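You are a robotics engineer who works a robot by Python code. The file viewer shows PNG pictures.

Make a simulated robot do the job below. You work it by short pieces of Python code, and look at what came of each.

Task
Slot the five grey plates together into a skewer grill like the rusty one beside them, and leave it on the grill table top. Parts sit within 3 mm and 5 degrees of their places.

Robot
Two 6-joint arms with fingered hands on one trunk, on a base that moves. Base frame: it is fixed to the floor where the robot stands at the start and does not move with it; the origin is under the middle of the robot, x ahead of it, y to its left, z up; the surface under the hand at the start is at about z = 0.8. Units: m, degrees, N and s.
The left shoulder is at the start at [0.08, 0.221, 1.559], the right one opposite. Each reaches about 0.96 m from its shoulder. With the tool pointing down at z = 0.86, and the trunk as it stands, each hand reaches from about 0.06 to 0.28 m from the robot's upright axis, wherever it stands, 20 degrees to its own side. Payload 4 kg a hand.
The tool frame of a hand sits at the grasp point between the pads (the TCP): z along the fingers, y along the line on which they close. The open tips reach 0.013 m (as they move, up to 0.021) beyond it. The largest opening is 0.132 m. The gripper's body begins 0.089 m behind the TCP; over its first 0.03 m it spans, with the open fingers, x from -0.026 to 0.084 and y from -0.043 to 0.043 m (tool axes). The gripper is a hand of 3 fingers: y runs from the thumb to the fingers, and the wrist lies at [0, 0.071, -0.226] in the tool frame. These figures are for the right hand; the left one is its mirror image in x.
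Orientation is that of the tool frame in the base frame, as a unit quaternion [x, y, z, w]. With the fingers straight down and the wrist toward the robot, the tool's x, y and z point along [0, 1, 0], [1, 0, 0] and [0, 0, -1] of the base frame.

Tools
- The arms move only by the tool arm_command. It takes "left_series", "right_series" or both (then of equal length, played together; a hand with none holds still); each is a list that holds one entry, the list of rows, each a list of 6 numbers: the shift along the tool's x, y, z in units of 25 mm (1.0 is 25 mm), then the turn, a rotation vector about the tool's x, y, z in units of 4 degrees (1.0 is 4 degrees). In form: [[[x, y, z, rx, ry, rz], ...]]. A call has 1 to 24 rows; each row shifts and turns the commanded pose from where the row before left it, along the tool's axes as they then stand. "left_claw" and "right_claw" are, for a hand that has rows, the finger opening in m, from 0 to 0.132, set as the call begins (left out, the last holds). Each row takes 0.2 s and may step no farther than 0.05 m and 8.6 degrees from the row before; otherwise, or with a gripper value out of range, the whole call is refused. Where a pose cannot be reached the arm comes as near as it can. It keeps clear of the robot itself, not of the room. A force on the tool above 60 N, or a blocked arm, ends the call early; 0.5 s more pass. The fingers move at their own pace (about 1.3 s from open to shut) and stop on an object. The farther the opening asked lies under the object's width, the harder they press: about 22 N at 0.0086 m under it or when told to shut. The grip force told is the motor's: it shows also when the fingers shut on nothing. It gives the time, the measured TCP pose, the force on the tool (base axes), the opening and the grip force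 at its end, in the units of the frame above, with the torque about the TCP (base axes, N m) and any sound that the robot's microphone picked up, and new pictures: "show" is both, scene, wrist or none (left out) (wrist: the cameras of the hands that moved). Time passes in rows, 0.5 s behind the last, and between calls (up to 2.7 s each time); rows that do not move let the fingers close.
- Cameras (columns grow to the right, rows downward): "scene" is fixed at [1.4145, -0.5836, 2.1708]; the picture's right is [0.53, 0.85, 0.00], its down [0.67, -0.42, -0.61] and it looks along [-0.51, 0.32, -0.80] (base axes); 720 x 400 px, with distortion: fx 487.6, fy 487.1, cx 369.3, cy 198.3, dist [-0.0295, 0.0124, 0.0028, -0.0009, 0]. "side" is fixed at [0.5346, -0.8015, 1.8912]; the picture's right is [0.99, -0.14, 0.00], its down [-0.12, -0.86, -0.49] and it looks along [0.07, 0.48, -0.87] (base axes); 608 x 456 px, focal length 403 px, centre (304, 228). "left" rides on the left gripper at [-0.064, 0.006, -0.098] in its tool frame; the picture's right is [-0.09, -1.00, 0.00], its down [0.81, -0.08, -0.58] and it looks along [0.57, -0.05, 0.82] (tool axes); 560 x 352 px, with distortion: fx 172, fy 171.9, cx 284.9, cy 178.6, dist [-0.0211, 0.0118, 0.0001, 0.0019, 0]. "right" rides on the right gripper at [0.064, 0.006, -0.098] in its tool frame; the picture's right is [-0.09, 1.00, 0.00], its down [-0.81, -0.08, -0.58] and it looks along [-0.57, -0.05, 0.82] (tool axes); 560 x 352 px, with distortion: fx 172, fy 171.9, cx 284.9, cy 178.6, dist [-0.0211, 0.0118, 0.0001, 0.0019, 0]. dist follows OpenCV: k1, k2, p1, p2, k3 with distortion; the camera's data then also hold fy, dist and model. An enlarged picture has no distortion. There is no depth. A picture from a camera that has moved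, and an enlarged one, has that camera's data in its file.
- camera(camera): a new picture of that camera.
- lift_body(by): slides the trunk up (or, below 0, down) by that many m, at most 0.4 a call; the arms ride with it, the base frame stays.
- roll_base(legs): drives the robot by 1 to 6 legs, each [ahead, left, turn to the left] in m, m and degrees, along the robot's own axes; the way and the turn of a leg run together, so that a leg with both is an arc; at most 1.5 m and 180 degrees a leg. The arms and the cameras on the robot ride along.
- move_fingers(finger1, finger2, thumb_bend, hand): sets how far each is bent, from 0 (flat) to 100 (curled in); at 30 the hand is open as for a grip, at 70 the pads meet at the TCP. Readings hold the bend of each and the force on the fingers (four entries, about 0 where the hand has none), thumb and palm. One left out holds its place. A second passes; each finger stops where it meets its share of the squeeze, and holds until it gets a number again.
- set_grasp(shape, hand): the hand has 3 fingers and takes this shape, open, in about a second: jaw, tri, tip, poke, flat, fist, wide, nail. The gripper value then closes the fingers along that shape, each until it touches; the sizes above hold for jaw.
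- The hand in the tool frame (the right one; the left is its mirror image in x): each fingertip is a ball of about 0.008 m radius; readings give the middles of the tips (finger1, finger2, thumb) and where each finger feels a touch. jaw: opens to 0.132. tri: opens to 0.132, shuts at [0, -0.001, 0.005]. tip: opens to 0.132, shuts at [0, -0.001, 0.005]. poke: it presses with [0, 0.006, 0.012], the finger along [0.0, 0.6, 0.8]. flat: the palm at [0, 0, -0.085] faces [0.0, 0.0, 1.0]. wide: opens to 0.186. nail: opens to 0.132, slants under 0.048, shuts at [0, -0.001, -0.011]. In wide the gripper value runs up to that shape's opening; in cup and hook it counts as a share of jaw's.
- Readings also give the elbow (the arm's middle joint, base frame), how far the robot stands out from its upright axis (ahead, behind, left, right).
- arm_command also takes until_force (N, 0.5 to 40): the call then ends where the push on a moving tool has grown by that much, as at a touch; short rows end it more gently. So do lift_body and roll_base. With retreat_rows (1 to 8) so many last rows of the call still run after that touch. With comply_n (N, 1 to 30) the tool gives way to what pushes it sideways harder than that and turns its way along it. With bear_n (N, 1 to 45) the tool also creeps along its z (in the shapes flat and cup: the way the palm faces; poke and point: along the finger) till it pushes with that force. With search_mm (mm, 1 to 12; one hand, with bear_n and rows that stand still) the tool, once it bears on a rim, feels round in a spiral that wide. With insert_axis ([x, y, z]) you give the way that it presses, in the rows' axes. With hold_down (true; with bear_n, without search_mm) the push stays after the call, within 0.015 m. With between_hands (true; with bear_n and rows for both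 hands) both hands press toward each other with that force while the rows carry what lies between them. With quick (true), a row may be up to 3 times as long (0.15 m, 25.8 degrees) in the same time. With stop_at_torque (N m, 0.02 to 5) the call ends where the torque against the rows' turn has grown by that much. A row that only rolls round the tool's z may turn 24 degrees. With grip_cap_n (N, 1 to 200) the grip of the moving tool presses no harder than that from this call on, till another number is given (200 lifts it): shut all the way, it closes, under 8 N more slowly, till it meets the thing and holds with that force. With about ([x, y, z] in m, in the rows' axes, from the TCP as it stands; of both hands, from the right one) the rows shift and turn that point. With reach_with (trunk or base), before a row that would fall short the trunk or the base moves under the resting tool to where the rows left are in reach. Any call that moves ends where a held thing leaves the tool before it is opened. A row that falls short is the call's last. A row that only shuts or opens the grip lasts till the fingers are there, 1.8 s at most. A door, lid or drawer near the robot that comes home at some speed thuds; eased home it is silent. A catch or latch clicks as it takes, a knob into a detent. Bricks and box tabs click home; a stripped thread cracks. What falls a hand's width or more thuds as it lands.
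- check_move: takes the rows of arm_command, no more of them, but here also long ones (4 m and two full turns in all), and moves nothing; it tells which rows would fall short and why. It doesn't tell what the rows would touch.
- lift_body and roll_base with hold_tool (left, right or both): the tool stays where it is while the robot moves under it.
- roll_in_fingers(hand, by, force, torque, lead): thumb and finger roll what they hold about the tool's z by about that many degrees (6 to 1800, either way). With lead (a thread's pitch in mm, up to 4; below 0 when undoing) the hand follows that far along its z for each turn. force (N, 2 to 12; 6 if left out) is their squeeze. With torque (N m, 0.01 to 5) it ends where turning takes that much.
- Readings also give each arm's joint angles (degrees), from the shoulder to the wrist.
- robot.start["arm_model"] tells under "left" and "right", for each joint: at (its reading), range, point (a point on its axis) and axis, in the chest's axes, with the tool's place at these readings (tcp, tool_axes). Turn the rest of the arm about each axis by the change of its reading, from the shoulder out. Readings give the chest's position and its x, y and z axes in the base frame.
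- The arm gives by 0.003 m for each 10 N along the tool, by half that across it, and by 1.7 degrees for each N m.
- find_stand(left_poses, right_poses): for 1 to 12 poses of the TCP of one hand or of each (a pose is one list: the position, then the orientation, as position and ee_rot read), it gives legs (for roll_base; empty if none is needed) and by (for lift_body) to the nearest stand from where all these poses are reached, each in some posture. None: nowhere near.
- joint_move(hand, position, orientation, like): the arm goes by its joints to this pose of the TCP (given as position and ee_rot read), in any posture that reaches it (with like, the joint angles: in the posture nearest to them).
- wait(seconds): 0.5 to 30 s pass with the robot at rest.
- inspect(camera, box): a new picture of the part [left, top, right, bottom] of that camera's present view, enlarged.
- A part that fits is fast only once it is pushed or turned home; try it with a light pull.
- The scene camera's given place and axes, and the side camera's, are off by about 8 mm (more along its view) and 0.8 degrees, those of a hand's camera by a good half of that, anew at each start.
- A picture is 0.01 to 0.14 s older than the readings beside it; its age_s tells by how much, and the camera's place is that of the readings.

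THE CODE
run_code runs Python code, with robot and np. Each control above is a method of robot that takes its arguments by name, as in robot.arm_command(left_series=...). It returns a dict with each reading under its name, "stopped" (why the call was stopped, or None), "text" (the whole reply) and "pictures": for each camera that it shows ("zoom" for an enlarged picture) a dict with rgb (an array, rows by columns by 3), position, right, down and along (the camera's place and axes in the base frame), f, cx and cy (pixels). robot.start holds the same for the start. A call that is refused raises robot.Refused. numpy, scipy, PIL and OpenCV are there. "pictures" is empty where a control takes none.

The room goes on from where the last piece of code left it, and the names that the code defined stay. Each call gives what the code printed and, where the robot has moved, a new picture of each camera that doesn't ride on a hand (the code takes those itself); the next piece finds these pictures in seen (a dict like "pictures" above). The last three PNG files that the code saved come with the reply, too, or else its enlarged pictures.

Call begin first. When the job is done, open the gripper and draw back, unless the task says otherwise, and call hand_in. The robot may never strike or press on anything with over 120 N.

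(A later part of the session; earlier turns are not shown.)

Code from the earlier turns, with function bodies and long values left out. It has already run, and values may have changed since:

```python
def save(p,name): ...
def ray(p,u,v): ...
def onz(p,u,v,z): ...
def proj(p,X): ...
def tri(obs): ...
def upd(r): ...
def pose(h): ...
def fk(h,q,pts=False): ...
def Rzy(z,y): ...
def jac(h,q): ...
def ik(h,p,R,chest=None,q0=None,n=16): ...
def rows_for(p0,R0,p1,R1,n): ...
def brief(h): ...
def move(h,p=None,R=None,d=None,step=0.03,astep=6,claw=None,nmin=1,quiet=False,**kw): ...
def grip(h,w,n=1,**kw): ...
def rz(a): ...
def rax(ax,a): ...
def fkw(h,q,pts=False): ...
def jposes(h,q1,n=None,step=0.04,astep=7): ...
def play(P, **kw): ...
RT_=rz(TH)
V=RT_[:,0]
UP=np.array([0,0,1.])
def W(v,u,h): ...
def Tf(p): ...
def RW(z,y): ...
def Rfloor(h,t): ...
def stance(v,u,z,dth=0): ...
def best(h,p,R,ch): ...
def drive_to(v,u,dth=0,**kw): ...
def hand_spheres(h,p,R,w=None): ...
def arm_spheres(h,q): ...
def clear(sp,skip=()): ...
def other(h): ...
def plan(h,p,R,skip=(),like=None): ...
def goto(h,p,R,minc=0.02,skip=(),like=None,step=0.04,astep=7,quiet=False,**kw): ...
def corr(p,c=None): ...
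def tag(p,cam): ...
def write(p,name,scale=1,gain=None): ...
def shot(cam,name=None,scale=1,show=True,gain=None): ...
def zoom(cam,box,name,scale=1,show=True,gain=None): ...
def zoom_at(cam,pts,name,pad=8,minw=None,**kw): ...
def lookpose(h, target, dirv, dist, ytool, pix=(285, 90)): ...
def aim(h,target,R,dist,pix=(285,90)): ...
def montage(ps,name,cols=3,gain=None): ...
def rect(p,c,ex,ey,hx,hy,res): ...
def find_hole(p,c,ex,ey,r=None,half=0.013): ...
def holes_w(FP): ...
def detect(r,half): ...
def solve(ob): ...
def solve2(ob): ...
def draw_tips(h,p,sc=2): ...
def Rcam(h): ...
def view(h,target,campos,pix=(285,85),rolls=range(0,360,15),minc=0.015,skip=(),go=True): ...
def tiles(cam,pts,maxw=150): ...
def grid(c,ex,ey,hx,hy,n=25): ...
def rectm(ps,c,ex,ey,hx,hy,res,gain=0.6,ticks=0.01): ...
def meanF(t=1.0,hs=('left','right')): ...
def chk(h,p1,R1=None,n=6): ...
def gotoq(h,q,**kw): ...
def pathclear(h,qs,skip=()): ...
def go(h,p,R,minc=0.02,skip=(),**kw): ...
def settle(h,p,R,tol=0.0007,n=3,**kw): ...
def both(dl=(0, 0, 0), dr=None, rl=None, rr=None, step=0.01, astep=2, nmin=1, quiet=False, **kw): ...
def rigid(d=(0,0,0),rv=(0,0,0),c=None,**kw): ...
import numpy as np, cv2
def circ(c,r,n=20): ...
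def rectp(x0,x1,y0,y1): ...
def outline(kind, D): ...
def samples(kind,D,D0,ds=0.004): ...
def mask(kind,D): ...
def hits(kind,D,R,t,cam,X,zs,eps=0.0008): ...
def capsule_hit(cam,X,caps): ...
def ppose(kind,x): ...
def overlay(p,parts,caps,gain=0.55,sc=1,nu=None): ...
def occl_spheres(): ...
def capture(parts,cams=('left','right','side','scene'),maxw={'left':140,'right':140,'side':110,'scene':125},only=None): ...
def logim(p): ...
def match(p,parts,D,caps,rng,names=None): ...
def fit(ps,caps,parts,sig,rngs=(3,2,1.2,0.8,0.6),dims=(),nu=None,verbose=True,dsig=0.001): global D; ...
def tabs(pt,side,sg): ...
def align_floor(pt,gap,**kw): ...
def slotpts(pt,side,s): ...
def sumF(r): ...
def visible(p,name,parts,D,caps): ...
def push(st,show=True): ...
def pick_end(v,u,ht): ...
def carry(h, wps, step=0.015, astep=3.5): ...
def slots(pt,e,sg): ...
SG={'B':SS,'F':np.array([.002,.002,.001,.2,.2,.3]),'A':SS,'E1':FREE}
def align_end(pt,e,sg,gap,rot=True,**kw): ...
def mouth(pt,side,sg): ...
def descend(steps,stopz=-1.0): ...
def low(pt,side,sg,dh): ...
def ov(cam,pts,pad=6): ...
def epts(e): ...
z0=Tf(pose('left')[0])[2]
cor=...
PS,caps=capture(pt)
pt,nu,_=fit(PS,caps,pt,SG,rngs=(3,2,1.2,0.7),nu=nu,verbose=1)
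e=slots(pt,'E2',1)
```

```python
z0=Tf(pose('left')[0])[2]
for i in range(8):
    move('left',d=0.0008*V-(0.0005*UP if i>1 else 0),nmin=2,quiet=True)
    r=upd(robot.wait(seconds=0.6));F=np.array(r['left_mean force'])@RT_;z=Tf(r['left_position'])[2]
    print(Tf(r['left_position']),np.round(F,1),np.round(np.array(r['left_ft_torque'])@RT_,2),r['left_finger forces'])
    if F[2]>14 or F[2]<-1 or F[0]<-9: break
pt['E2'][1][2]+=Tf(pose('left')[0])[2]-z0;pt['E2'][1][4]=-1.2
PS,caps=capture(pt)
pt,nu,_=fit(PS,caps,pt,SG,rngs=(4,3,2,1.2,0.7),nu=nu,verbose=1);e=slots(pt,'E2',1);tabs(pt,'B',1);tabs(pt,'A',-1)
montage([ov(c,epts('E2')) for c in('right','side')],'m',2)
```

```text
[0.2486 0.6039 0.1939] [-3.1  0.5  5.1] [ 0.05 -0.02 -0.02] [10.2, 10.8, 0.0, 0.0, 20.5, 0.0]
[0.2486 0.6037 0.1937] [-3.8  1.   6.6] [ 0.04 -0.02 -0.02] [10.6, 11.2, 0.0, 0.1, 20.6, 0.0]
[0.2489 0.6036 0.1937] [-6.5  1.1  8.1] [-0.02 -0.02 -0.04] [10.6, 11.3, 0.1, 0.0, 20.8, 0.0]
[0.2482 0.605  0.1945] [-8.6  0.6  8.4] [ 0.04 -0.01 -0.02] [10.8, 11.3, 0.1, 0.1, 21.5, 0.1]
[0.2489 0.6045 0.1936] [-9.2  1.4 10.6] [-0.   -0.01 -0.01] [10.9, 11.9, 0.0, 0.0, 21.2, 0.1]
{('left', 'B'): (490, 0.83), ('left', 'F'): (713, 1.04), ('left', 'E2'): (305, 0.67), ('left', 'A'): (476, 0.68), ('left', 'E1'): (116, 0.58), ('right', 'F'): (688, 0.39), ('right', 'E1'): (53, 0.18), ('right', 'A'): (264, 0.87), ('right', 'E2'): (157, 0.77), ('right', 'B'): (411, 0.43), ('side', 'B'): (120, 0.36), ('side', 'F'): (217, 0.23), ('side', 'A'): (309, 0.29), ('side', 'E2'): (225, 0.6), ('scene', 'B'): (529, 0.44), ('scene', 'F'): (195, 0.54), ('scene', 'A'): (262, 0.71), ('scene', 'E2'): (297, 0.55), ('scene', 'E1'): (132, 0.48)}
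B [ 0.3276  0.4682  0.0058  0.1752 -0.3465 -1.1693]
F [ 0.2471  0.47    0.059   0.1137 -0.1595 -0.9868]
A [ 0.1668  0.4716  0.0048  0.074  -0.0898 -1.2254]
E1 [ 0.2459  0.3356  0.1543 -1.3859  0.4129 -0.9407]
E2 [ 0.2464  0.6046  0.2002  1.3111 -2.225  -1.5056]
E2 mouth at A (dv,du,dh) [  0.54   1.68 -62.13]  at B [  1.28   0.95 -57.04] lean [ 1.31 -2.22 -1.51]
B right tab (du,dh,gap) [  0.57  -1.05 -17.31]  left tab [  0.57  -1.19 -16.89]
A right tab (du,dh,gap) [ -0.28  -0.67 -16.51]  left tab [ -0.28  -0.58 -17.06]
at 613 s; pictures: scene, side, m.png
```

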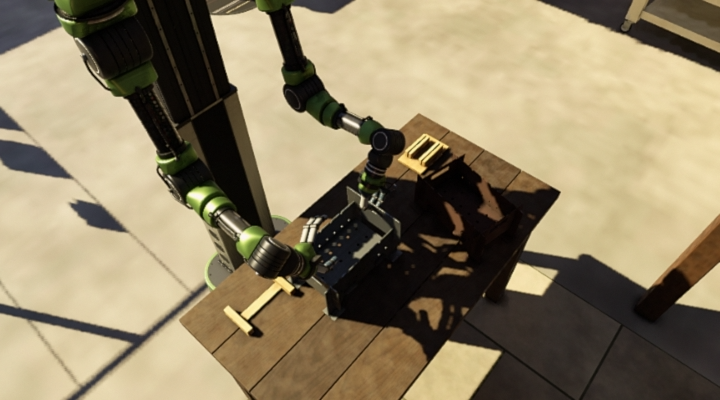

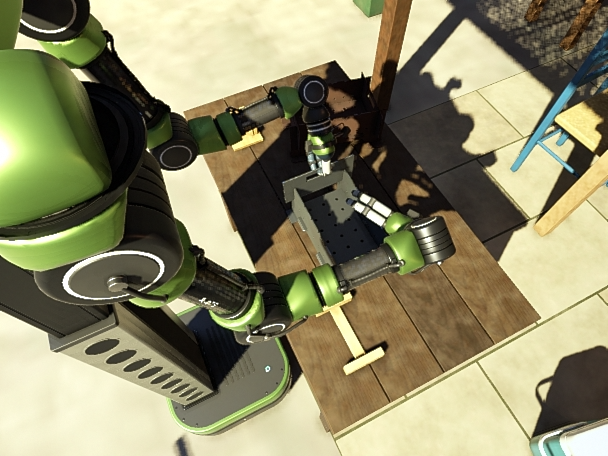

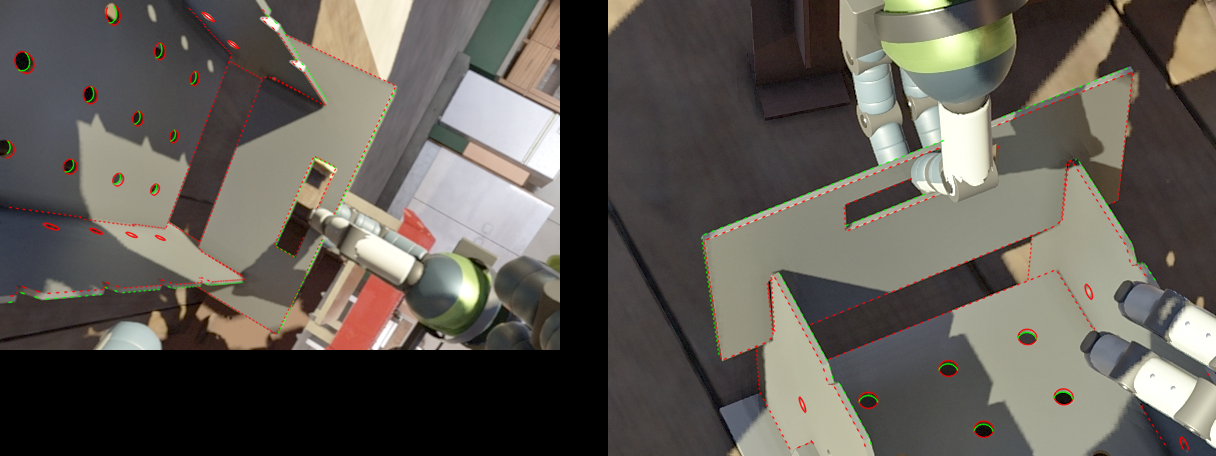

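```python
z0=Tf(pose('left')[0])[2]
for i in range(12):
    move('left',d=-0.001*V+(0.0004*UP if F[2]>6 else 0),nmin=2,quiet=True)
    r=upd(robot.wait(seconds=0.6));F=np.array(r['left_mean force'])@RT_;z=Tf(r['left_position'])[2]
    print(Tf(r['left_position']),np.round(F,1),np.round(np.array(r['left_ft_torque'])@RT_,2),r['left_finger forces'])
    if F[2]>14 or F[0]>1.0 or (F[2]<-1 and F[0]>-1): break
pt['E2'][1][2]+=Tf(pose('left')[0])[2]-z0;pt['E2'][1][4]=-1.5
PS,caps=capture(pt)
pt,nu,_=fit(PS,caps,pt,SG,rngs=(4,3,2,1.2,0.7),nu=nu,verbose=1);e=slots(pt,'E2',1);tabs(pt,'B',1);tabs(pt,'A',-1)
montage([zoom_at(c,low(pt,s,1,-0.053),'_',show=False,pad=3) for c in('right','scene') for s in 'AB'],'m',2,gain=0.5)
```

```text
[0.2486 0.6046 0.1937] [-6.8  0.5  7.9] [ 0.   -0.03 -0.01] [10.5, 11.4, 0.0, 0.1, 21.6, 0.0]
[0.2487 0.6047 0.1938] [-6.   0.3  7.3] [ 0.01 -0.04 -0.01] [10.5, 11.3, 0.0, 0.0, 21.6, 0.0]
[0.2489 0.6031 0.1937] [-3.7 -1.1  6.3] [ 0.03 -0.05 -0.01] [10.0, 11.1, 0.0, 0.1, 21.7, 0.0]
[0.2489 0.6031 0.1937] [-2.1 -0.7  4.8] [-0.01 -0.03 -0.01] [10.0, 10.9, 0.0, 0.0, 21.7, 0.0]
[0.2488 0.6028 0.1938] [-0.8  0.   4. ] [-0.02 -0.06 -0.02] [10.2, 11.2, 0.0, 0.0, 21.2, 0.0]
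[0.2479 0.6042 0.1931] [1.2 0.2 3. ] [ 0.03 -0.04  0.04] [10.2, 11.1, 0.0, 0.1, 20.9, 0.0]
{('left', 'B'): (634, 0.27), ('left', 'F'): (981, 0.75), ('left', 'E2'): (291, 0.67), ('left', 'A'): (425, 0.63), ('left', 'E1'): (113, 0.51), ('right', 'F'): (705, 0.39), ('right', 'E1'): (52, 0.1), ('right', 'A'): (281, 0.84), ('right', 'E2'): (152, 0.49), ('right', 'B'): (394, 0.4), ('side', 'B'): (128, 0.3), ('side', 'F'): (214, 0.24), ('side', 'A'): (308, 0.26), ('side', 'E2'): (223, 0.51), ('scene', 'B'): (519, 0.35), ('scene', 'F'): (205, 0.57), ('scene', 'A'): (242, 0.58), ('scene', 'E2'): (295, 0.47), ('scene', 'E1'): (134, 0.56)}
B [ 0.3285  0.4683  0.0057  0.2085 -0.3793 -1.2445]
F [ 0.248   0.4699  0.0594  0.1937 -0.3029 -1.1767]
A [ 0.1676  0.472   0.005   0.1446 -0.1059 -1.3766]
E1 [ 0.2459  0.3357  0.1543 -1.4874  0.0447 -1.2202]
E2 [ 0.2474  0.6046  0.2008  0.9244 -2.2623 -1.3091]
E2 mouth at A (dv,du,dh) [  0.42   0.46 -61.88]  at B [  1.21   0.52 -56.41] lean [ 0.92 -2.26 -1.31]
B right tab (du,dh,gap) [  0.08  -0.44 -17.07]  left tab [  0.08  -0.47 -16.92]
A right tab (du,dh,gap) [ -0.43  -0.66 -16.52]  left tab [ -0.43  -0.54 -16.98]
at 620 s; pictures: scene, side, m.png
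```

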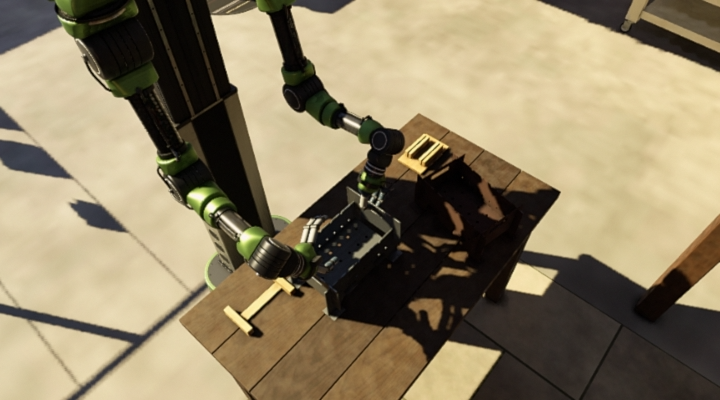

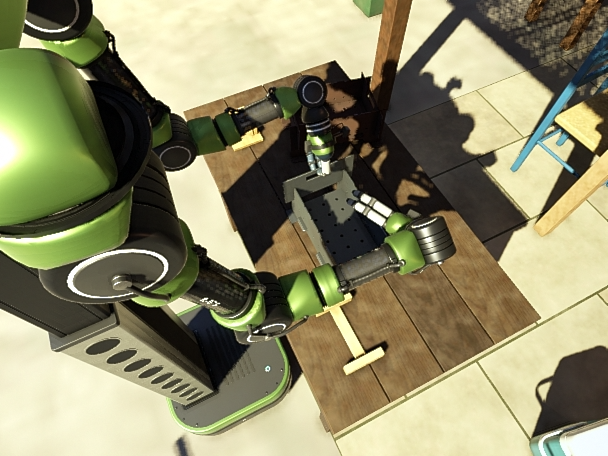

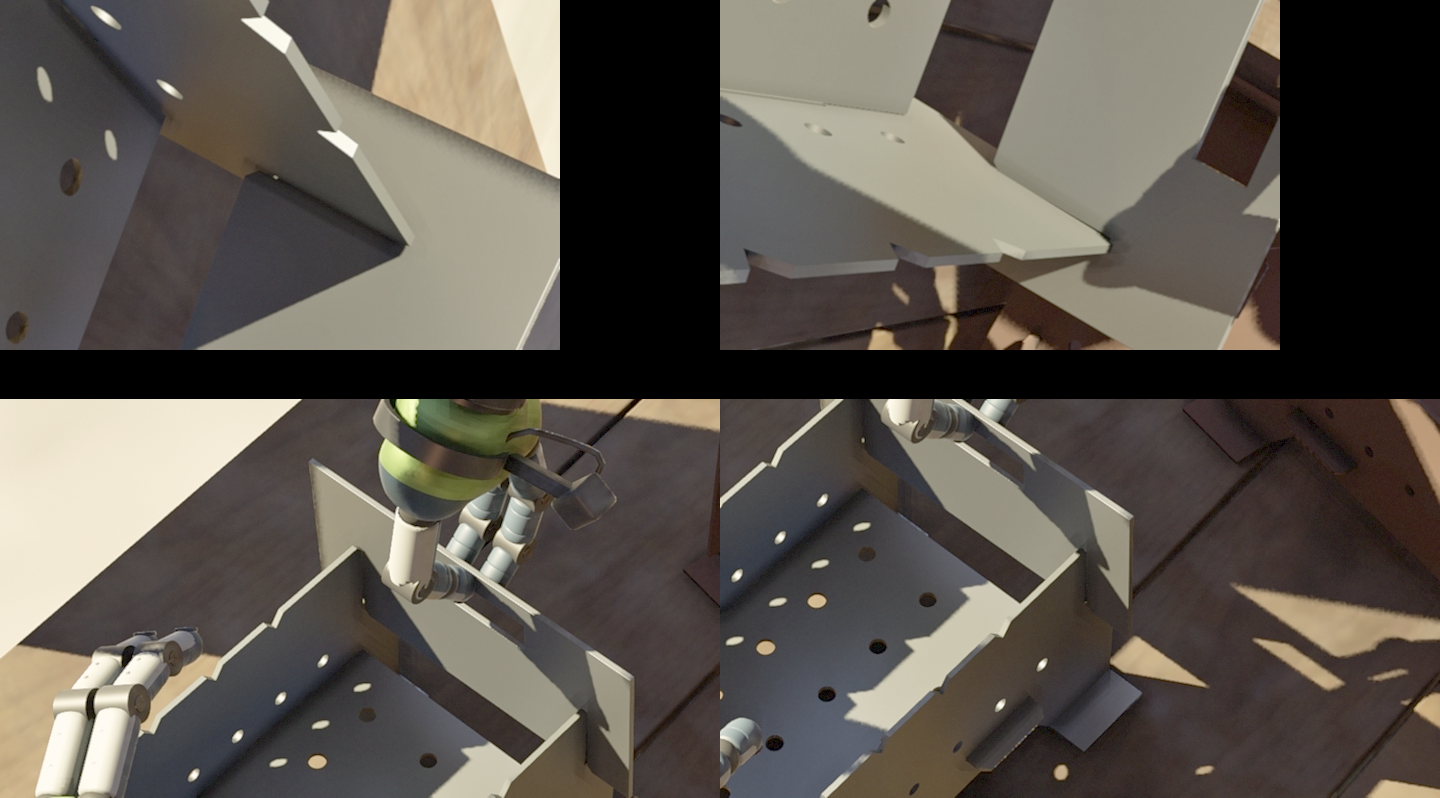

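```python
z0=Tf(pose('left')[0])[2];cor=np.zeros(3)
for i in range(12):
    move('left',d=-0.001*UP+RT_@cor,nmin=2,quiet=True)
    r=upd(robot.wait(seconds=0.6));F=np.array(r['left_mean force'])@RT_;z=Tf(r['left_position'])[2]
    print(Tf(r['left_position']),np.round(F,1),np.round(np.array(r['left_ft_torque'])@RT_,2),r['left_finger forces'],r['left_fingertips'][2])
    cor=np.array([np.clip((F[0]+1)*0.0003,-.0008,.0008),np.clip(F[1]*0.0002,-.0005,.0005),0])
    if F[2]>20 or (F[2]<1 and i>0): break
pt['E2'][1][2]+=Tf(pose('left')[0])[2]-z0;pt['E2'][1][4]=-1.5
PS,caps=capture(pt)
pt,nu,_=fit(PS,caps,pt,SG,rngs=(5,4,3,2,1.2,0.7),nu=nu,verbose=1);e=slots(pt,'E2',1);tabs(pt,'B',1);tabs(pt,'A',-1)
montage([ov(c,epts('E2')) for c in('right','side')],'m',2)
```

```text
[0.2477 0.6043 0.1927] [-0.  -0.3  7.6] [ 0.02 -0.03 -0.02] [10.4, 11.2, 0.1, 0.0, 22.0, 0.0] [-0.0001, -0.008, 0.0015]
[0.2477 0.604  0.1927] [0.1 1.4 8.2] [ 0.01 -0.06 -0.02] [10.7, 11.9, 0.1, 0.0, 20.7, 0.0] [-0.0001, -0.008, 0.0015]
[0.2479 0.6042 0.1939] [-1.1  1.8 10.5] [ 0.02 -0.03 -0.05] [11.1, 11.9, 0.1, 0.0, 21.3, 0.0] [-0.0001, -0.008, 0.0015]
[0.2479 0.6042 0.1936] [-2.2  1.4 13. ] [ 0.04  0.01 -0.02] [11.3, 12.1, 0.0, 0.1, 21.8, 0.1] [0.0004, -0.0066, 0.0014]
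[0.2471 0.6032 0.192 ] [-2.3  0.8 14.9] [ 0.04  0.03 -0.02] [11.5, 12.6, 0.0, 0.1, 22.8, 0.1] [0.0004, -0.0066, 0.0014]
[0.247  0.6034 0.1917] [-2.2  0.8 17.5] [ 0.05 -0.01 -0.04] [11.4, 12.6, 0.0, 0.1, 24.2, 0.0] [0.0004, -0.0066, 0.0014]
[0.2473 0.6039 0.1917] [-0.9 -0.9 17.4] [0.03 0.01 0.  ] [11.5, 11.6, 0.0, 0.0, 24.1, 0.0] [0.0004, -0.0066, 0.0014]
[0.2472 0.6038 0.1915] [-0.7 -1.2 19. ] [ 0.04 -0.   -0.02] [11.7, 12.0, 0.1, 0.0, 24.5, 0.0] [0.0004, -0.0066, 0.0014]
[0.2472 0.6036 0.1917] [-3.6 -1.2 21.5] [ 0.01 -0.03  0.  ] [12.2, 12.5, 0.1, 0.1, 25.6, 0.1] [0.0004, -0.0066, 0.0014]
{('left', 'B'): (629, 0.3), ('left', 'F'): (1011, 0.72), ('left', 'E2'): (360, 0.51), ('left', 'A'): (598, 0.78), ('left', 'E1'): (107, 0.43), ('right', 'F'): (999, 0.37), ('right', 'E1'): (50, 0.22), ('right', 'A'): (280, 0.86), ('right', 'E2'): (159, 0.29), ('right', 'B'): (497, 0.42), ('side', 'B'): (124, 0.3), ('side', 'F'): (216, 0.24), ('side', 'A'): (312, 0.27), ('side', 'E2'): (224, 0.55), ('scene', 'B'): (522, 0.35), ('scene', 'F'): (194, 0.52), ('scene', 'A'): (263, 0.63), ('scene', 'E2'): (292, 0.58), ('scene', 'E1'): (136, 0.48)}
B [ 0.3294  0.4679  0.0061  0.1976 -0.788  -1.2281]
F [ 0.2484  0.4694  0.0598  0.1837 -0.3476 -1.1783]
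A [ 0.168   0.4716  0.0053  0.1462 -0.1418 -1.4144]
E1 [ 0.2461  0.3353  0.1547 -1.4739 -0.0375 -1.2588]
E2 [ 0.2467  0.6044  0.2002  1.0897 -2.7477 -1.3884]
E2 mouth at A (dv,du,dh) [  0.17   1.1  -63.52]  at B [  1.25   0.92 -56.71] lean [ 1.09 -2.75 -1.39]
B right tab (du,dh,gap) [  0.07  -0.48 -17.06]  left tab [  0.07  -0.51 -16.95]
A right tab (du,dh,gap) [ -0.44  -0.66 -16.44]  left tab [ -0.44  -0.58 -16.98]
at 631 s; pictures: scene, side, m.png
```

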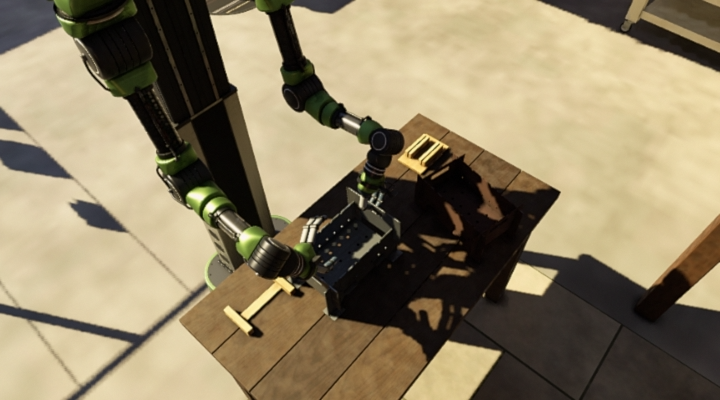

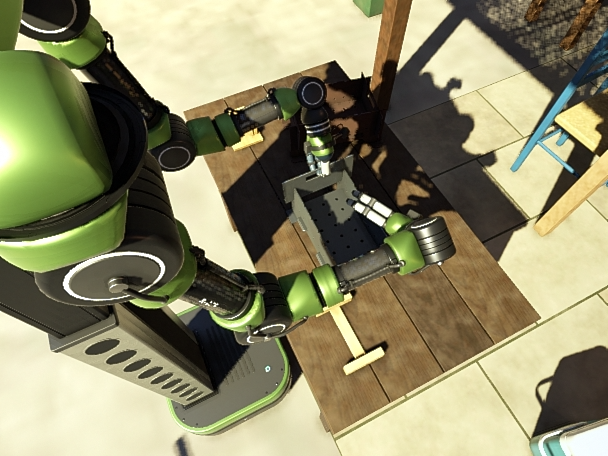

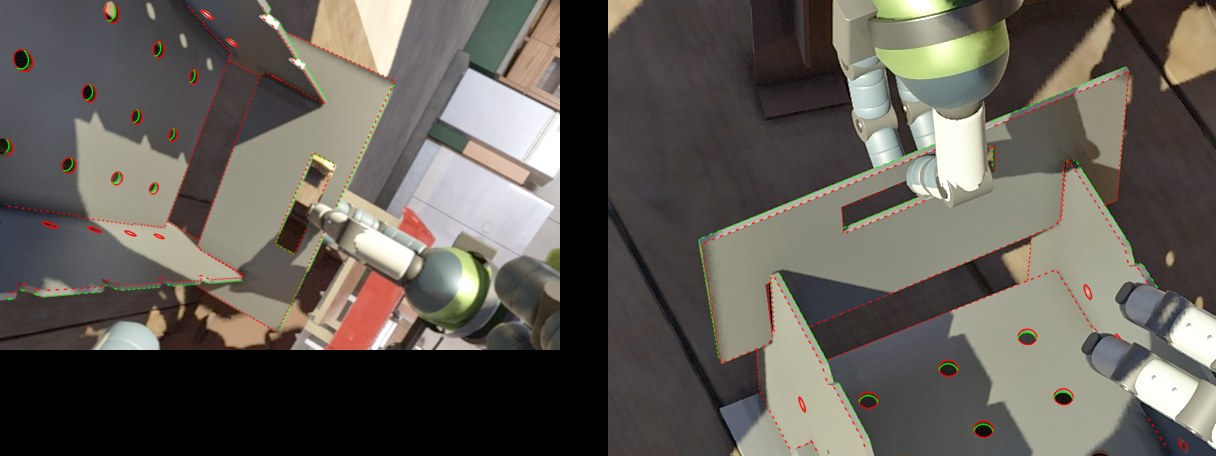

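```python
z0=Tf(pose('left')[0])[2];cor=np.zeros(3)
for i in range(12):
    move('left',d=0.002*UP+RT_@cor,nmin=2,quiet=True)
    r=upd(robot.wait(seconds=0.5));F=np.array(r['left_mean force'])@RT_;z=Tf(r['left_position'])[2]
    print(Tf(r['left_position']),np.round(F,1),np.round(np.array(r['left_ft_torque'])@RT_,2),r['left_finger forces'])
    cor=np.array([np.clip(F[0]*0.0002,-.0006,.0006),np.clip(F[1]*0.0002,-.0005,.0005),0])
    if F[2]<-13 or z>0.207: break
pt['E2'][1][2]+=Tf(pose('left')[0])[2]-z0-0.001;pt['E2'][1][4]=-1.5;pt['B'][1][4]=-0.2
PS,caps=capture(pt)
pt,nu,_=fit(PS,caps,pt,SG,rngs=(5,4,3,2,1.2,0.7),nu=nu,verbose=1);e=slots(pt,'E2',1);tabs(pt,'B',1);tabs(pt,'A',-1)
montage([zoom_at(c,mouth(pt,s,1),'_',show=False,pad=3) for c in('left','scene','side') for s in 'AB'],'m',2,gain=0.55)
```

```text
[0.2471 0.6037 0.1921] [-0.7 -1.2 15.6] [ 0.03  0.01 -0.03] [11.4, 11.6, 0.0, 0.0, 24.1, 0.0]
[0.2472 0.6036 0.1923] [-2.  -1.3 13.4] [ 0.01 -0.    0.  ] [11.0, 11.2, 0.0, 0.0, 23.8, 0.0]
[0.2468 0.6033 0.1938] [1.3 0.3 8.3] [ 0.06 -0.02  0.  ] [10.8, 10.8, 0.1, 0.0, 21.3, 0.0]
[0.2468 0.6034 0.194 ] [ 0.6 -0.6  6.1] [ 0.02 -0.03 -0.01] [10.3, 10.3, 0.1, 0.1, 20.9, 0.1]
[0.2464 0.6044 0.1906] [ 0.6 -0.2 -4.4] [ 0.02 -0.02  0.02] [9.2, 8.8, 0.0, 0.1, 17.8, 0.1]
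[0.2463 0.6065 0.1929] [ 0.6  0.4 -5.1] [0.01 0.01 0.04] [9.2, 8.9, 0.0, 0.0, 17.8, 0.0]
[0.246  0.6055 0.1956] [ 0.5  0.4 -4.8] [ 0.02 -0.06 -0.01] [9.4, 9.1, 0.1, 0.0, 18.2, 0.0]
[0.2464 0.6039 0.1961] [ 0.3  0.6 -5.3] [ 0.03 -0.02 -0.02] [9.6, 9.3, 0.0, 0.0, 18.3, 0.1]
[0.2474 0.6033 0.1998] [ 0.2  0.2 -5.1] [ 0.04 -0.01  0.03] [9.5, 9.2, 0.0, 0.1, 18.4, 0.0]
[0.2474 0.6059 0.2006] [-0.1  0.5 -4.8] [0.03 0.01 0.01] [9.2, 9.4, 0.0, 0.0, 18.5, 0.0]
[0.2478 0.6052 0.2016] [-0.1  0.3 -4.8] [-0.01  0.03  0.  ] [9.2, 9.4, 0.0, 0.0, 18.3, 0.1]
[0.2472 0.6048 0.2032] [ 0.1  0.4 -5. ] [0.   0.01 0.  ] [9.1, 9.5, 0.1, 0.0, 18.4, 0.1]
{('left', 'B'): (562, 0.28), ('left', 'F'): (1106, 0.67), ('left', 'E2'): (272, 0.55), ('left', 'A'): (559, 0.69), ('left', 'E1'): (160, 0.47), ('right', 'F'): (705, 0.38), ('right', 'E1'): (53, 0.05), ('right', 'A'): (283, 0.79), ('right', 'E2'): (111, 0.61), ('right', 'B'): (413, 0.48), ('side', 'B'): (149, 0.37), ('side', 'F'): (219, 0.37), ('side', 'A'): (314, 0.34), ('side', 'E2'): (149, 0.77), ('scene', 'B'): (513, 0.41), ('scene', 'F'): (213, 0.55), ('scene', 'A'): (248, 0.61), ('scene', 'E2'): (223, 0.78), ('scene', 'E1'): (121, 0.51)}
B [ 0.3287  0.4676  0.006   0.1472 -0.2193 -1.2147]
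F [ 0.2478  0.4692  0.0597  0.0847 -0.2195 -1.1478]
A [ 0.1674  0.4713  0.0053  0.0632 -0.1306 -1.4455]
E1 [ 0.2457  0.3351  0.155  -1.4413 -0.0362 -1.2831]
E2 [ 0.2462  0.6064  0.2094  1.0548 -2.0911 -1.183 ]
E2 mouth at A (dv,du,dh) [ -1.06   2.9  -53.19]  at B [ -0.61   3.35 -48.27] lean [ 1.05 -2.09 -1.18]
B right tab (du,dh,gap) [  0.12  -0.42 -16.63]  left tab [  0.12  -0.56 -16.48]
A right tab (du,dh,gap) [ -0.51  -0.4  -16.36]  left tab [ -0.51  -0.35 -17.04]
at 644 s; pictures: scene, side, m.png
```

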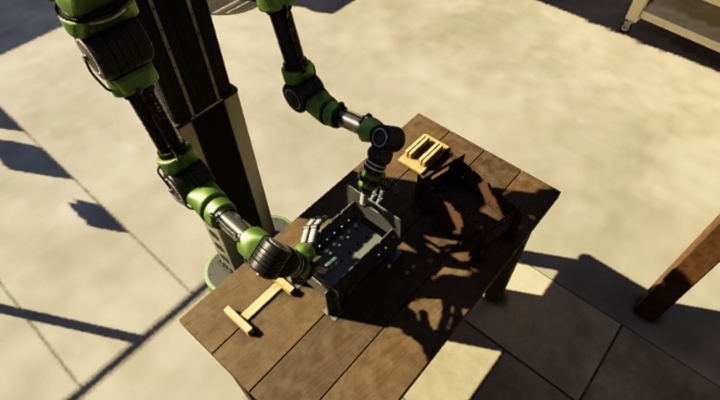

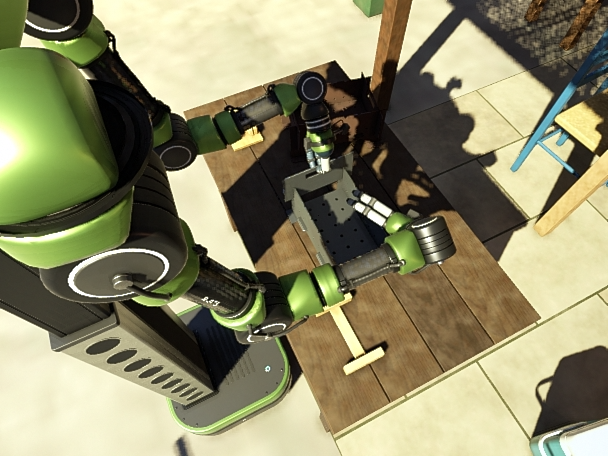

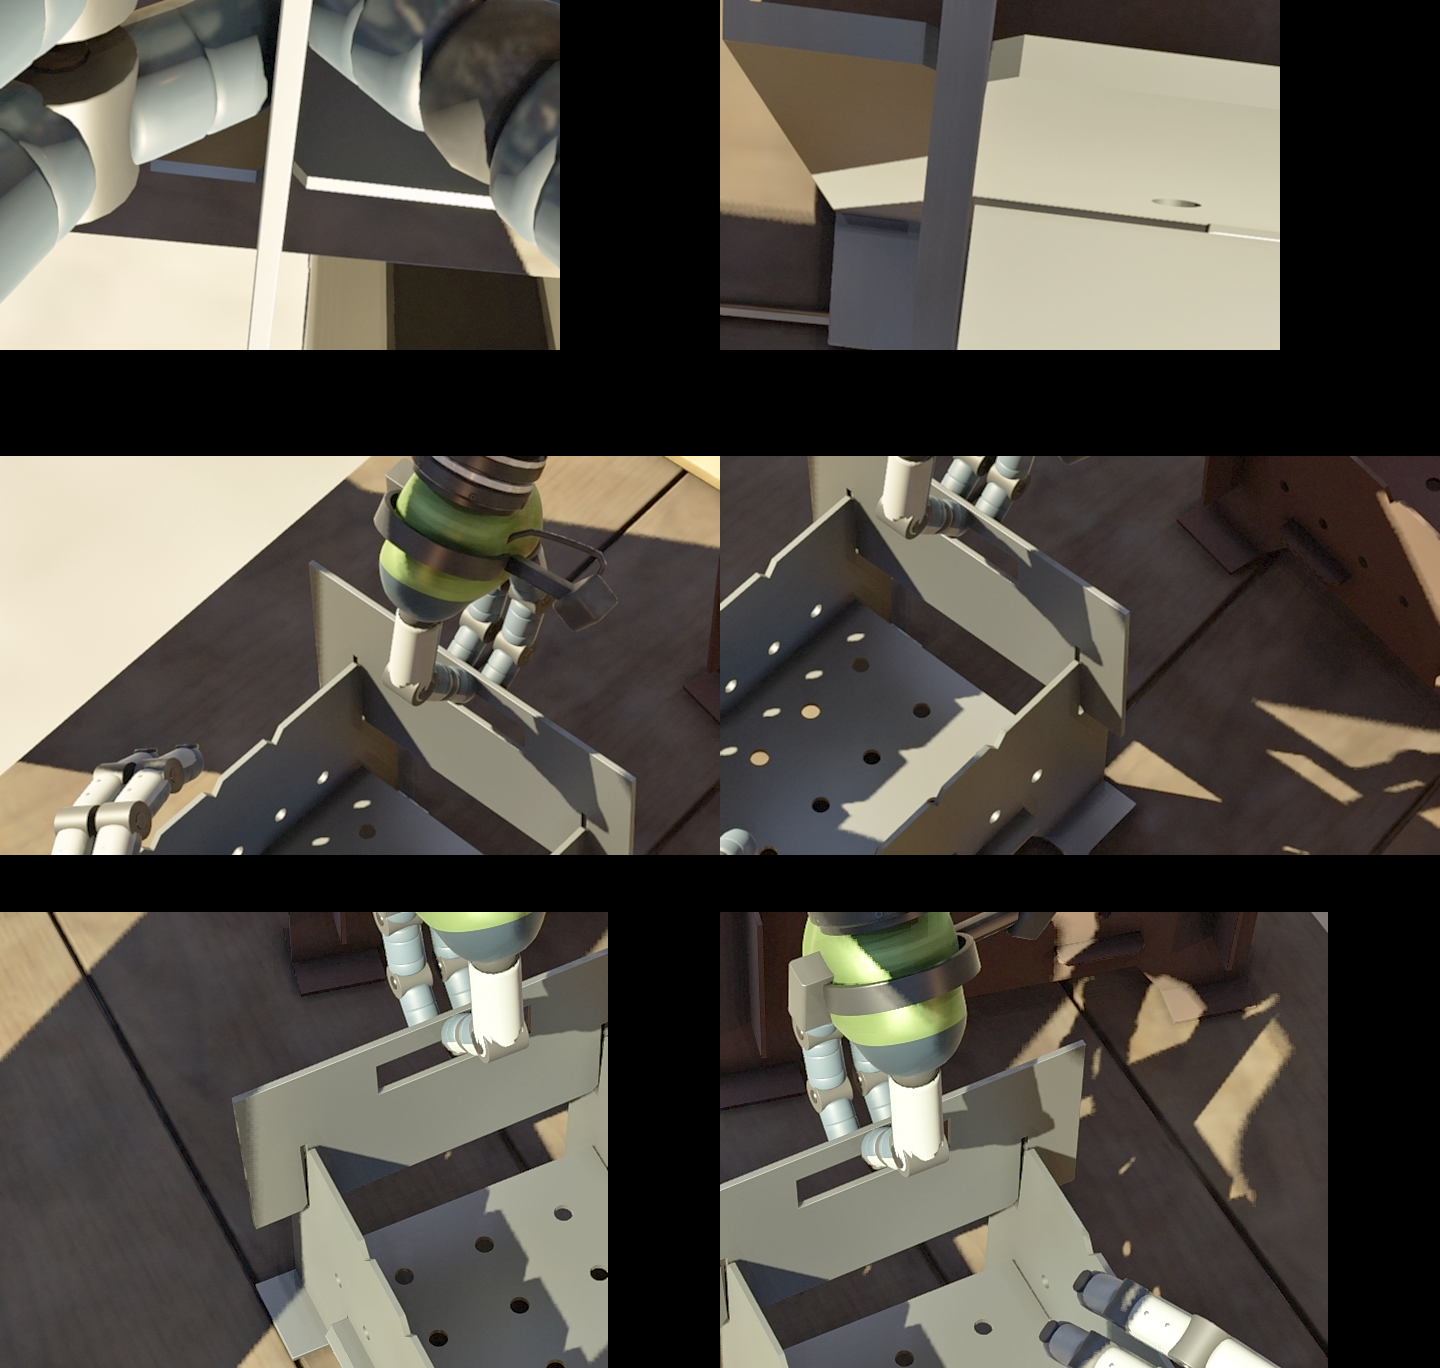

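```python
pl=Tf(pose('left')[0]);pt['E2']=('end',np.array([0.2468,0.6048,0.2108,0.6,-2.2,-1.3]))
pt,nu,_=fit(PS,caps,pt,SG,rngs=(3,2,1.2,0.7),nu=nu,verbose=1);e=slots(pt,'E2',1)
pt=align_end(pt,'E2',1,-0.047,step=0.002);meanF(hs=['left'])
PS,caps=capture(pt)
pt,nu,_=fit(PS,caps,pt,SG,rngs=(4,3,2,1.2,0.7),nu=nu,verbose=1);e=slots(pt,'E2',1)
montage([ov(c,epts('E2')) for c in('right','side','scene')]+[zoom_at('left',mouth(pt,'B',1),'_',show=False,pad=3)],'m',2)
```

```text
{('left', 'B'): (557, 0.27), ('left', 'F'): (1107, 0.64), ('left', 'E2'): (340, 0.5), ('left', 'A'): (559, 0.66), ('left', 'E1'): (160, 0.52), ('right', 'F'): (706, 0.38), ('right', 'E1'): (54, 0.07), ('right', 'A'): (278, 0.8), ('right', 'E2'): (152, 0.58), ('right', 'B'): (412, 0.41), ('side', 'B'): (137, 0.31), ('side', 'F'): (220, 0.29), ('side', 'A'): (311, 0.28), ('side', 'E2'): (225, 0.54), ('scene', 'B'): (502, 0.38), ('scene', 'F'): (210, 0.52), ('scene', 'A'): (241, 0.63), ('scene', 'E2'): (289, 0.47), ('scene', 'E1'): (122, 0.55)}
B [ 0.3286  0.468   0.0058  0.2237 -0.2128 -1.232 ]
F [ 0.2478  0.4695  0.0594  0.2063 -0.2681 -1.1554]
A [ 0.1673  0.4717  0.005   0.2023 -0.1039 -1.4293]
E1 [ 0.2457  0.3353  0.1544 -1.4416 -0.0104 -1.2371]
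E2 [ 0.2462  0.6061  0.2114 -0.7631 -2.3358 -1.2666]
E2 mouth at A (dv,du,dh) [ -0.4   -0.84 -51.62]  at B [ -0.14  -0.58 -45.87] lean [-0.76 -2.34 -1.27]
shift [ 3.8372 -1.0456  1.7896] rot [ 1.0225  2.0216 -0.0716]
left meanF(vuh) [-0.27  0.01 -5.08] T [ 0.   -0.02 -0.03] p [0.2513 0.6045 0.2064] w 0.0021 gf 21.9 ff [9.4, 9.2, 0.0, 0.1, 18.5, 0.0] bend [71.0, 71.0, 74.0]
{('left', 'B'): (375, 1.01), ('left', 'F'): (997, 1.13), ('left', 'E2'): (305, 0.78), ('left', 'A'): (646, 0.73), ('left', 'E1'): (170, 0.56), ('right', 'F'): (702, 0.42), ('right', 'E1'): (51, 0.12), ('right', 'A'): (272, 0.65), ('right', 'E2'): (126, 0.45), ('right', 'B'): (418, 0.83), ('side', 'B'): (136, 0.38), ('side', 'F'): (221, 0.4), ('side', 'A'): (303, 0.42), ('side', 'E2'): (179, 0.93), ('scene', 'B'): (524, 0.5), ('scene', 'F'): (200, 0.56), ('scene', 'A'): (234, 0.69), ('scene', 'E2'): (249, 0.95), ('scene', 'E1'): (125, 0.57)}
B [ 0.3282  0.4676  0.0064  0.1222 -0.2449 -1.2321]
F [ 0.248   0.4695  0.0597  0.0781 -0.2039 -1.0456]
A [ 0.1673  0.4712  0.0056  0.0804  0.0821 -1.4119]
E1 [ 0.2457  0.335   0.155  -1.2123  0.1318 -1.0173]
E2 [ 0.2498  0.6044  0.2116 -0.2514 -0.5584 -1.4788]
E2 mouth at A (dv,du,dh) [ -0.45  -0.93 -49.21]  at B [  0.72  -1.4  -48.58] lean [-0.25 -0.56 -1.48]
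at 646 s; pictures: scene, side, m.png
```

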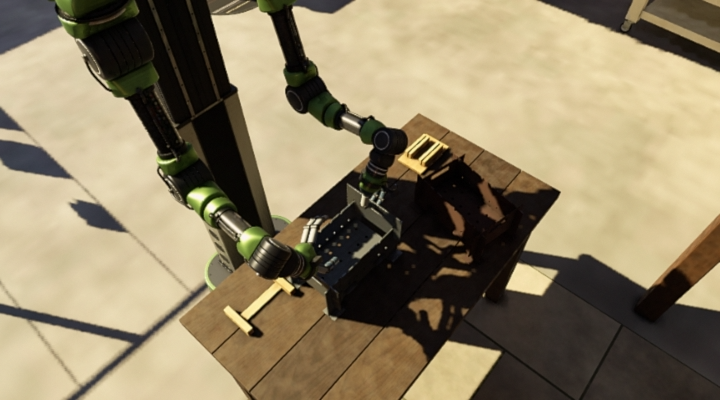

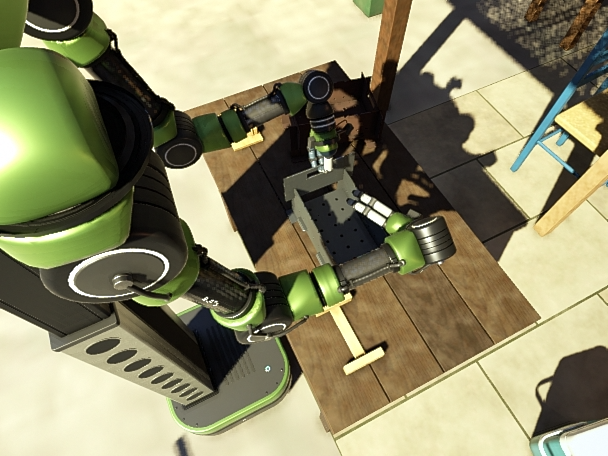

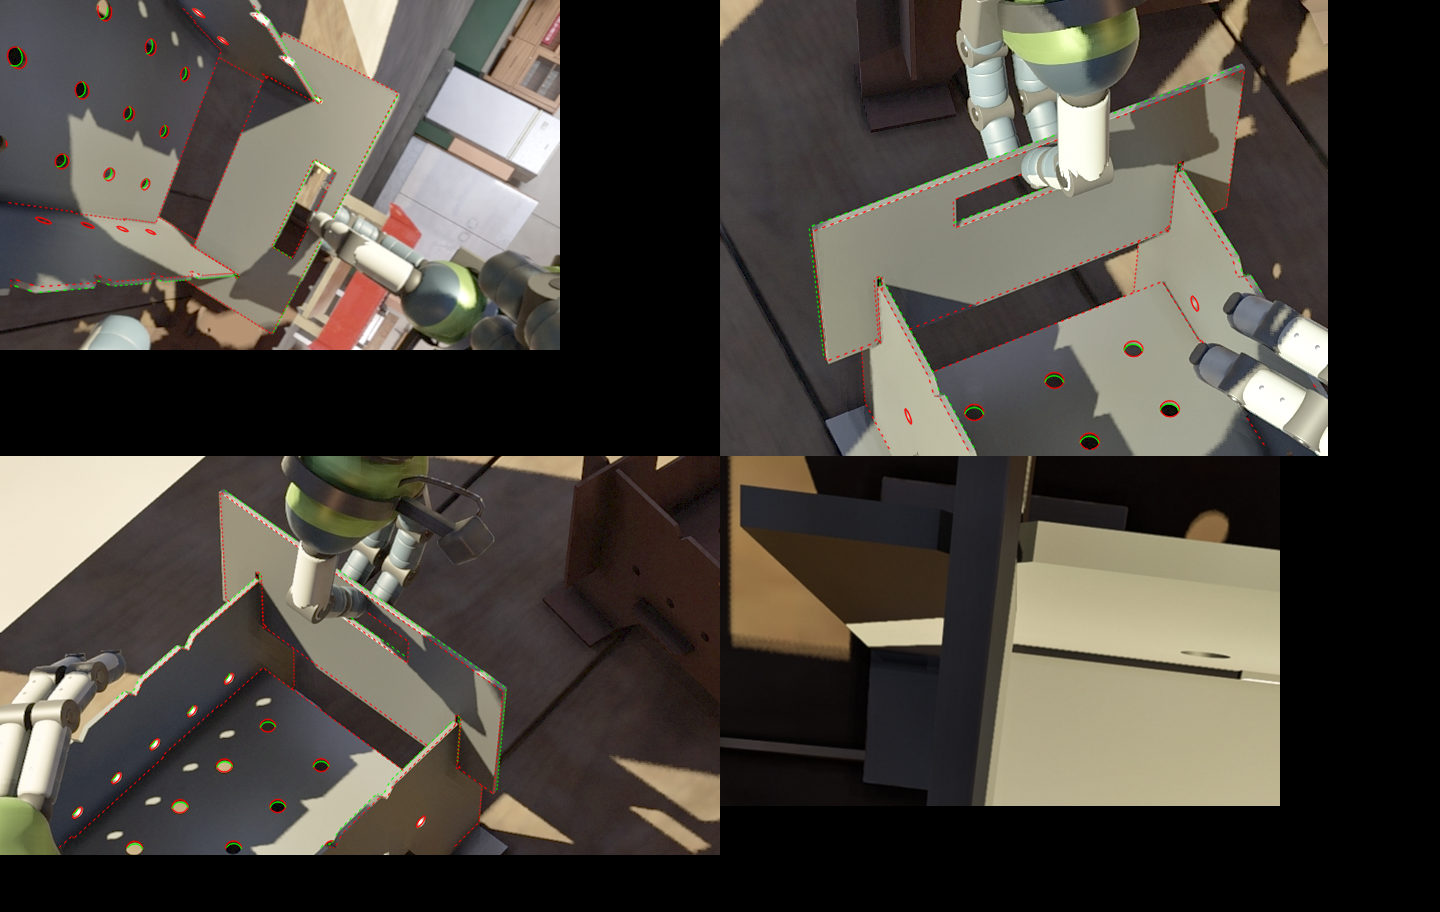

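```python
def reset():
    pt['B']=('side',np.array([0.3286,0.468,0.0058,0.2237,-0.2128,-1.232]));pt['F']=('floor',np.array([0.2478,0.4695,0.0594,0.2063,-0.2681,-1.1554]));pt['A']=('side',np.array([0.1673,0.4717,0.005,0.2023,-0.1039,-1.4293]))
reset();pt['E2']=('end',np.array([0.2505,0.6052,0.2118,0.2,-0.3,-1.3]))
_,nu,_=fit([p for p in PS if p['cam']=='left'],caps,pt,{'B':np.full(6,1e-5),'F':np.full(6,1e-5),'A':np.full(6,1e-5)},rngs=(4,3,2,1.2),nu=nu,verbose=2)[0],nu|fit([p for p in PS if p['cam']=='left'],caps,pt,{'B':np.full(6,1e-5),'F':np.full(6,1e-5),'A':np.full(6,1e-5)},rngs=(4,3,2,1.2),nu=nu,verbose=0)[1],0
pt,nu,_=fit(PS,caps,pt,SG,rngs=(2,1.5,1.2,0.9,0.7),nu=nu,verbose=1);e=slots(pt,'E2',1)
montage([ov(c,epts('E2')) for c in('right','side')],'m',2)
```

```text
{('left', 'B'): (510, 0.34), ('left', 'F'): (1108, 0.78), ('left', 'A'): (640, 0.74)}
B [ 0.3286  0.468   0.0058  0.2237 -0.2128 -1.232 ]
F [ 0.2478  0.4695  0.0594  0.2063 -0.2681 -1.1554]
A [ 0.1673  0.4717  0.005   0.2023 -0.1039 -1.4293]
{'left': array([ 0.8,  1.9,  1.3,  4.8, -3.4, -2.3])} {}
{('left', 'B'): (507, 0.32), ('left', 'F'): (1078, 0.74), ('left', 'E2'): (342, 0.45), ('left', 'A'): (645, 0.7), ('left', 'E1'): (165, 0.55), ('right', 'F'): (702, 0.39), ('right', 'E1'): (52, 0.17), ('right', 'A'): (298, 0.59), ('right', 'E2'): (125, 0.77), ('right', 'B'): (417, 0.41), ('side', 'B'): (143, 0.27), ('side', 'F'): (221, 0.31), ('side', 'A'): (302, 0.33), ('side', 'E2'): (178, 0.7), ('scene', 'B'): (519, 0.38), ('scene', 'F'): (207, 0.52), ('scene', 'A'): (238, 0.57), ('scene', 'E2'): (207, 0.62), ('scene', 'E1'): (127, 0.49)}
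B [ 0.3294  0.4677  0.0059  0.192  -0.1851 -1.2725]
F [ 0.2486  0.4693  0.0596  0.1358 -0.2196 -1.1863]
A [ 0.1681  0.4714  0.0052  0.1131 -0.0773 -1.5137]
E1 [ 0.2466  0.3351  0.1548 -1.4088 -0.0035 -1.3113]
E2 [ 0.2524  0.6047  0.2112  0.2991 -0.1599 -0.9289]
E2 mouth at A (dv,du,dh) [  0.64  -0.47 -48.8 ]  at B [  1.19   0.76 -49.2 ] lean [ 0.3  -0.16 -0.93]
at 646 s; pictures: m.png
```

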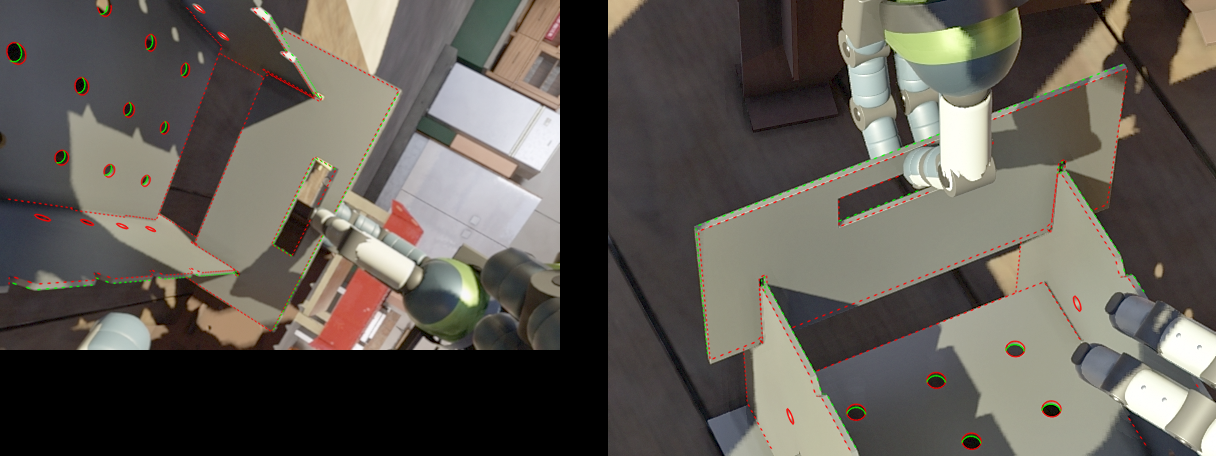

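```python
pt['E2']=('end',np.array([0.2515,0.6052,0.2135,0.2,-0.3,-1.3]))
pt,nu,_=fit(PS,caps,pt,SG,rngs=(2,1.5,1.2,0.9,0.7),nu=nu,verbose=1);e=slots(pt,'E2',1)
if np.abs(e[:,:2].mean(0)).max()<2:
    move('left',d=-RT_@[e[:,0].mean()/1000,e[:,1].mean()/1000,0]*0.7-0.003*UP,quiet=True,nmin=3)
    z0=Tf(pose('left')[0])[2];cor=np.zeros(3)
    for i in range(12):
        move('left',d=-0.0015*UP+RT_@cor,nmin=2,quiet=True)
        r=upd(robot.wait(seconds=0.6));F=np.array(r['left_mean force'])@RT_;z=Tf(r['left_position'])[2]
        print(Tf(r['left_position']),np.round(F,1),np.round(np.array(r['left_ft_torque'])@RT_,2))
        cor=np.array([np.clip(F[0]*0.0002,-.0005,.0005) if abs(F[0])>0.7 else 0,np.clip(F[1]*0.0003,-.0005,.0005) if abs(F[1])>0.7 else 0,0])
        if F[2]>2 or z<0.187: break
montage([zoom_at(c,epts('E2'),'_',show=False) for c in('right','side')],'m',2,gain=0.6)
```

```text
{('left', 'B'): (505, 0.32), ('left', 'F'): (1071, 0.76), ('left', 'E2'): (339, 0.4), ('left', 'A'): (643, 0.7), ('left', 'E1'): (167, 0.56), ('right', 'F'): (701, 0.39), ('right', 'E1'): (52, 0.17), ('right', 'A'): (279, 0.74), ('right', 'E2'): (89, 0.94), ('right', 'B'): (417, 0.4), ('side', 'B'): (147, 0.23), ('side', 'F'): (221, 0.31), ('side', 'A'): (307, 0.24), ('side', 'E2'): (178, 0.53), ('scene', 'B'): (522, 0.37), ('scene', 'F'): (204, 0.52), ('scene', 'A'): (239, 0.57), ('scene', 'E2'): (220, 0.7), ('scene', 'E1'): (133, 0.64)}
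B [ 0.3296  0.468   0.0058  0.2496 -0.1769 -1.3032]
F [ 0.2487  0.4697  0.0594  0.2519 -0.2636 -1.2097]
A [ 0.1682  0.4719  0.0051  0.2241 -0.0586 -1.4952]
E1 [ 0.2467  0.3354  0.1543 -1.4042  0.0148 -1.3164]
E2 [ 0.2521  0.6045  0.213   0.564  -0.3782 -0.984 ]
E2 mouth at A (dv,du,dh) [  0.64  -0.44 -47.32]  at B [  1.01   0.68 -47.04] lean [ 0.56 -0.38 -0.98]
[0.2508 0.6036 0.2025] [ 1.3 -0.3 -3.7] [-0.02 -0.02 -0.01]
[0.2508 0.6031 0.2021] [ 1.3 -0.5 -3.7] [0.01 0.01 0.  ]
[0.2503 0.6037 0.1986] [ 0.9  0.1 -4.2] [ 0.02 -0.02  0.01]
[0.2503 0.6036 0.1986] [ 1.1  0.3 -4.5] [-0.01 -0.01  0.02]
[0.2513 0.6043 0.1968] [ 0.1  0.1 -4.5] [ 0.03 -0.04 -0.05]
[0.2521 0.6047 0.1956] [-0.6  0.8 -5. ] [ 0.03  0.   -0.01]
[0.2526 0.6048 0.1938] [ 0.   0.6 -4.9] [ 0.05 -0.03 -0.03]
[0.2524 0.6043 0.1943] [ 0.   0.8 -4.6] [ 0.05 -0.02  0.  ]
[0.2524 0.6047 0.1915] [-0.4  0.5 -4.7] [0.02 0.03 0.  ]
[0.2505 0.6049 0.1918] [ 0.6 -0.1 -4.5] [-0.01 -0.02 -0.05]
[0.2511 0.6055 0.188 ] [ 2.1  0.1 -3.8] [ 0.06 -0.02 -0.04]
[0.2509 0.6043 0.188 ] [ 0.2  0.5 -4.7] [0.   0.04 0.  ]
at 663 s; pictures: scene, side, m.png
```

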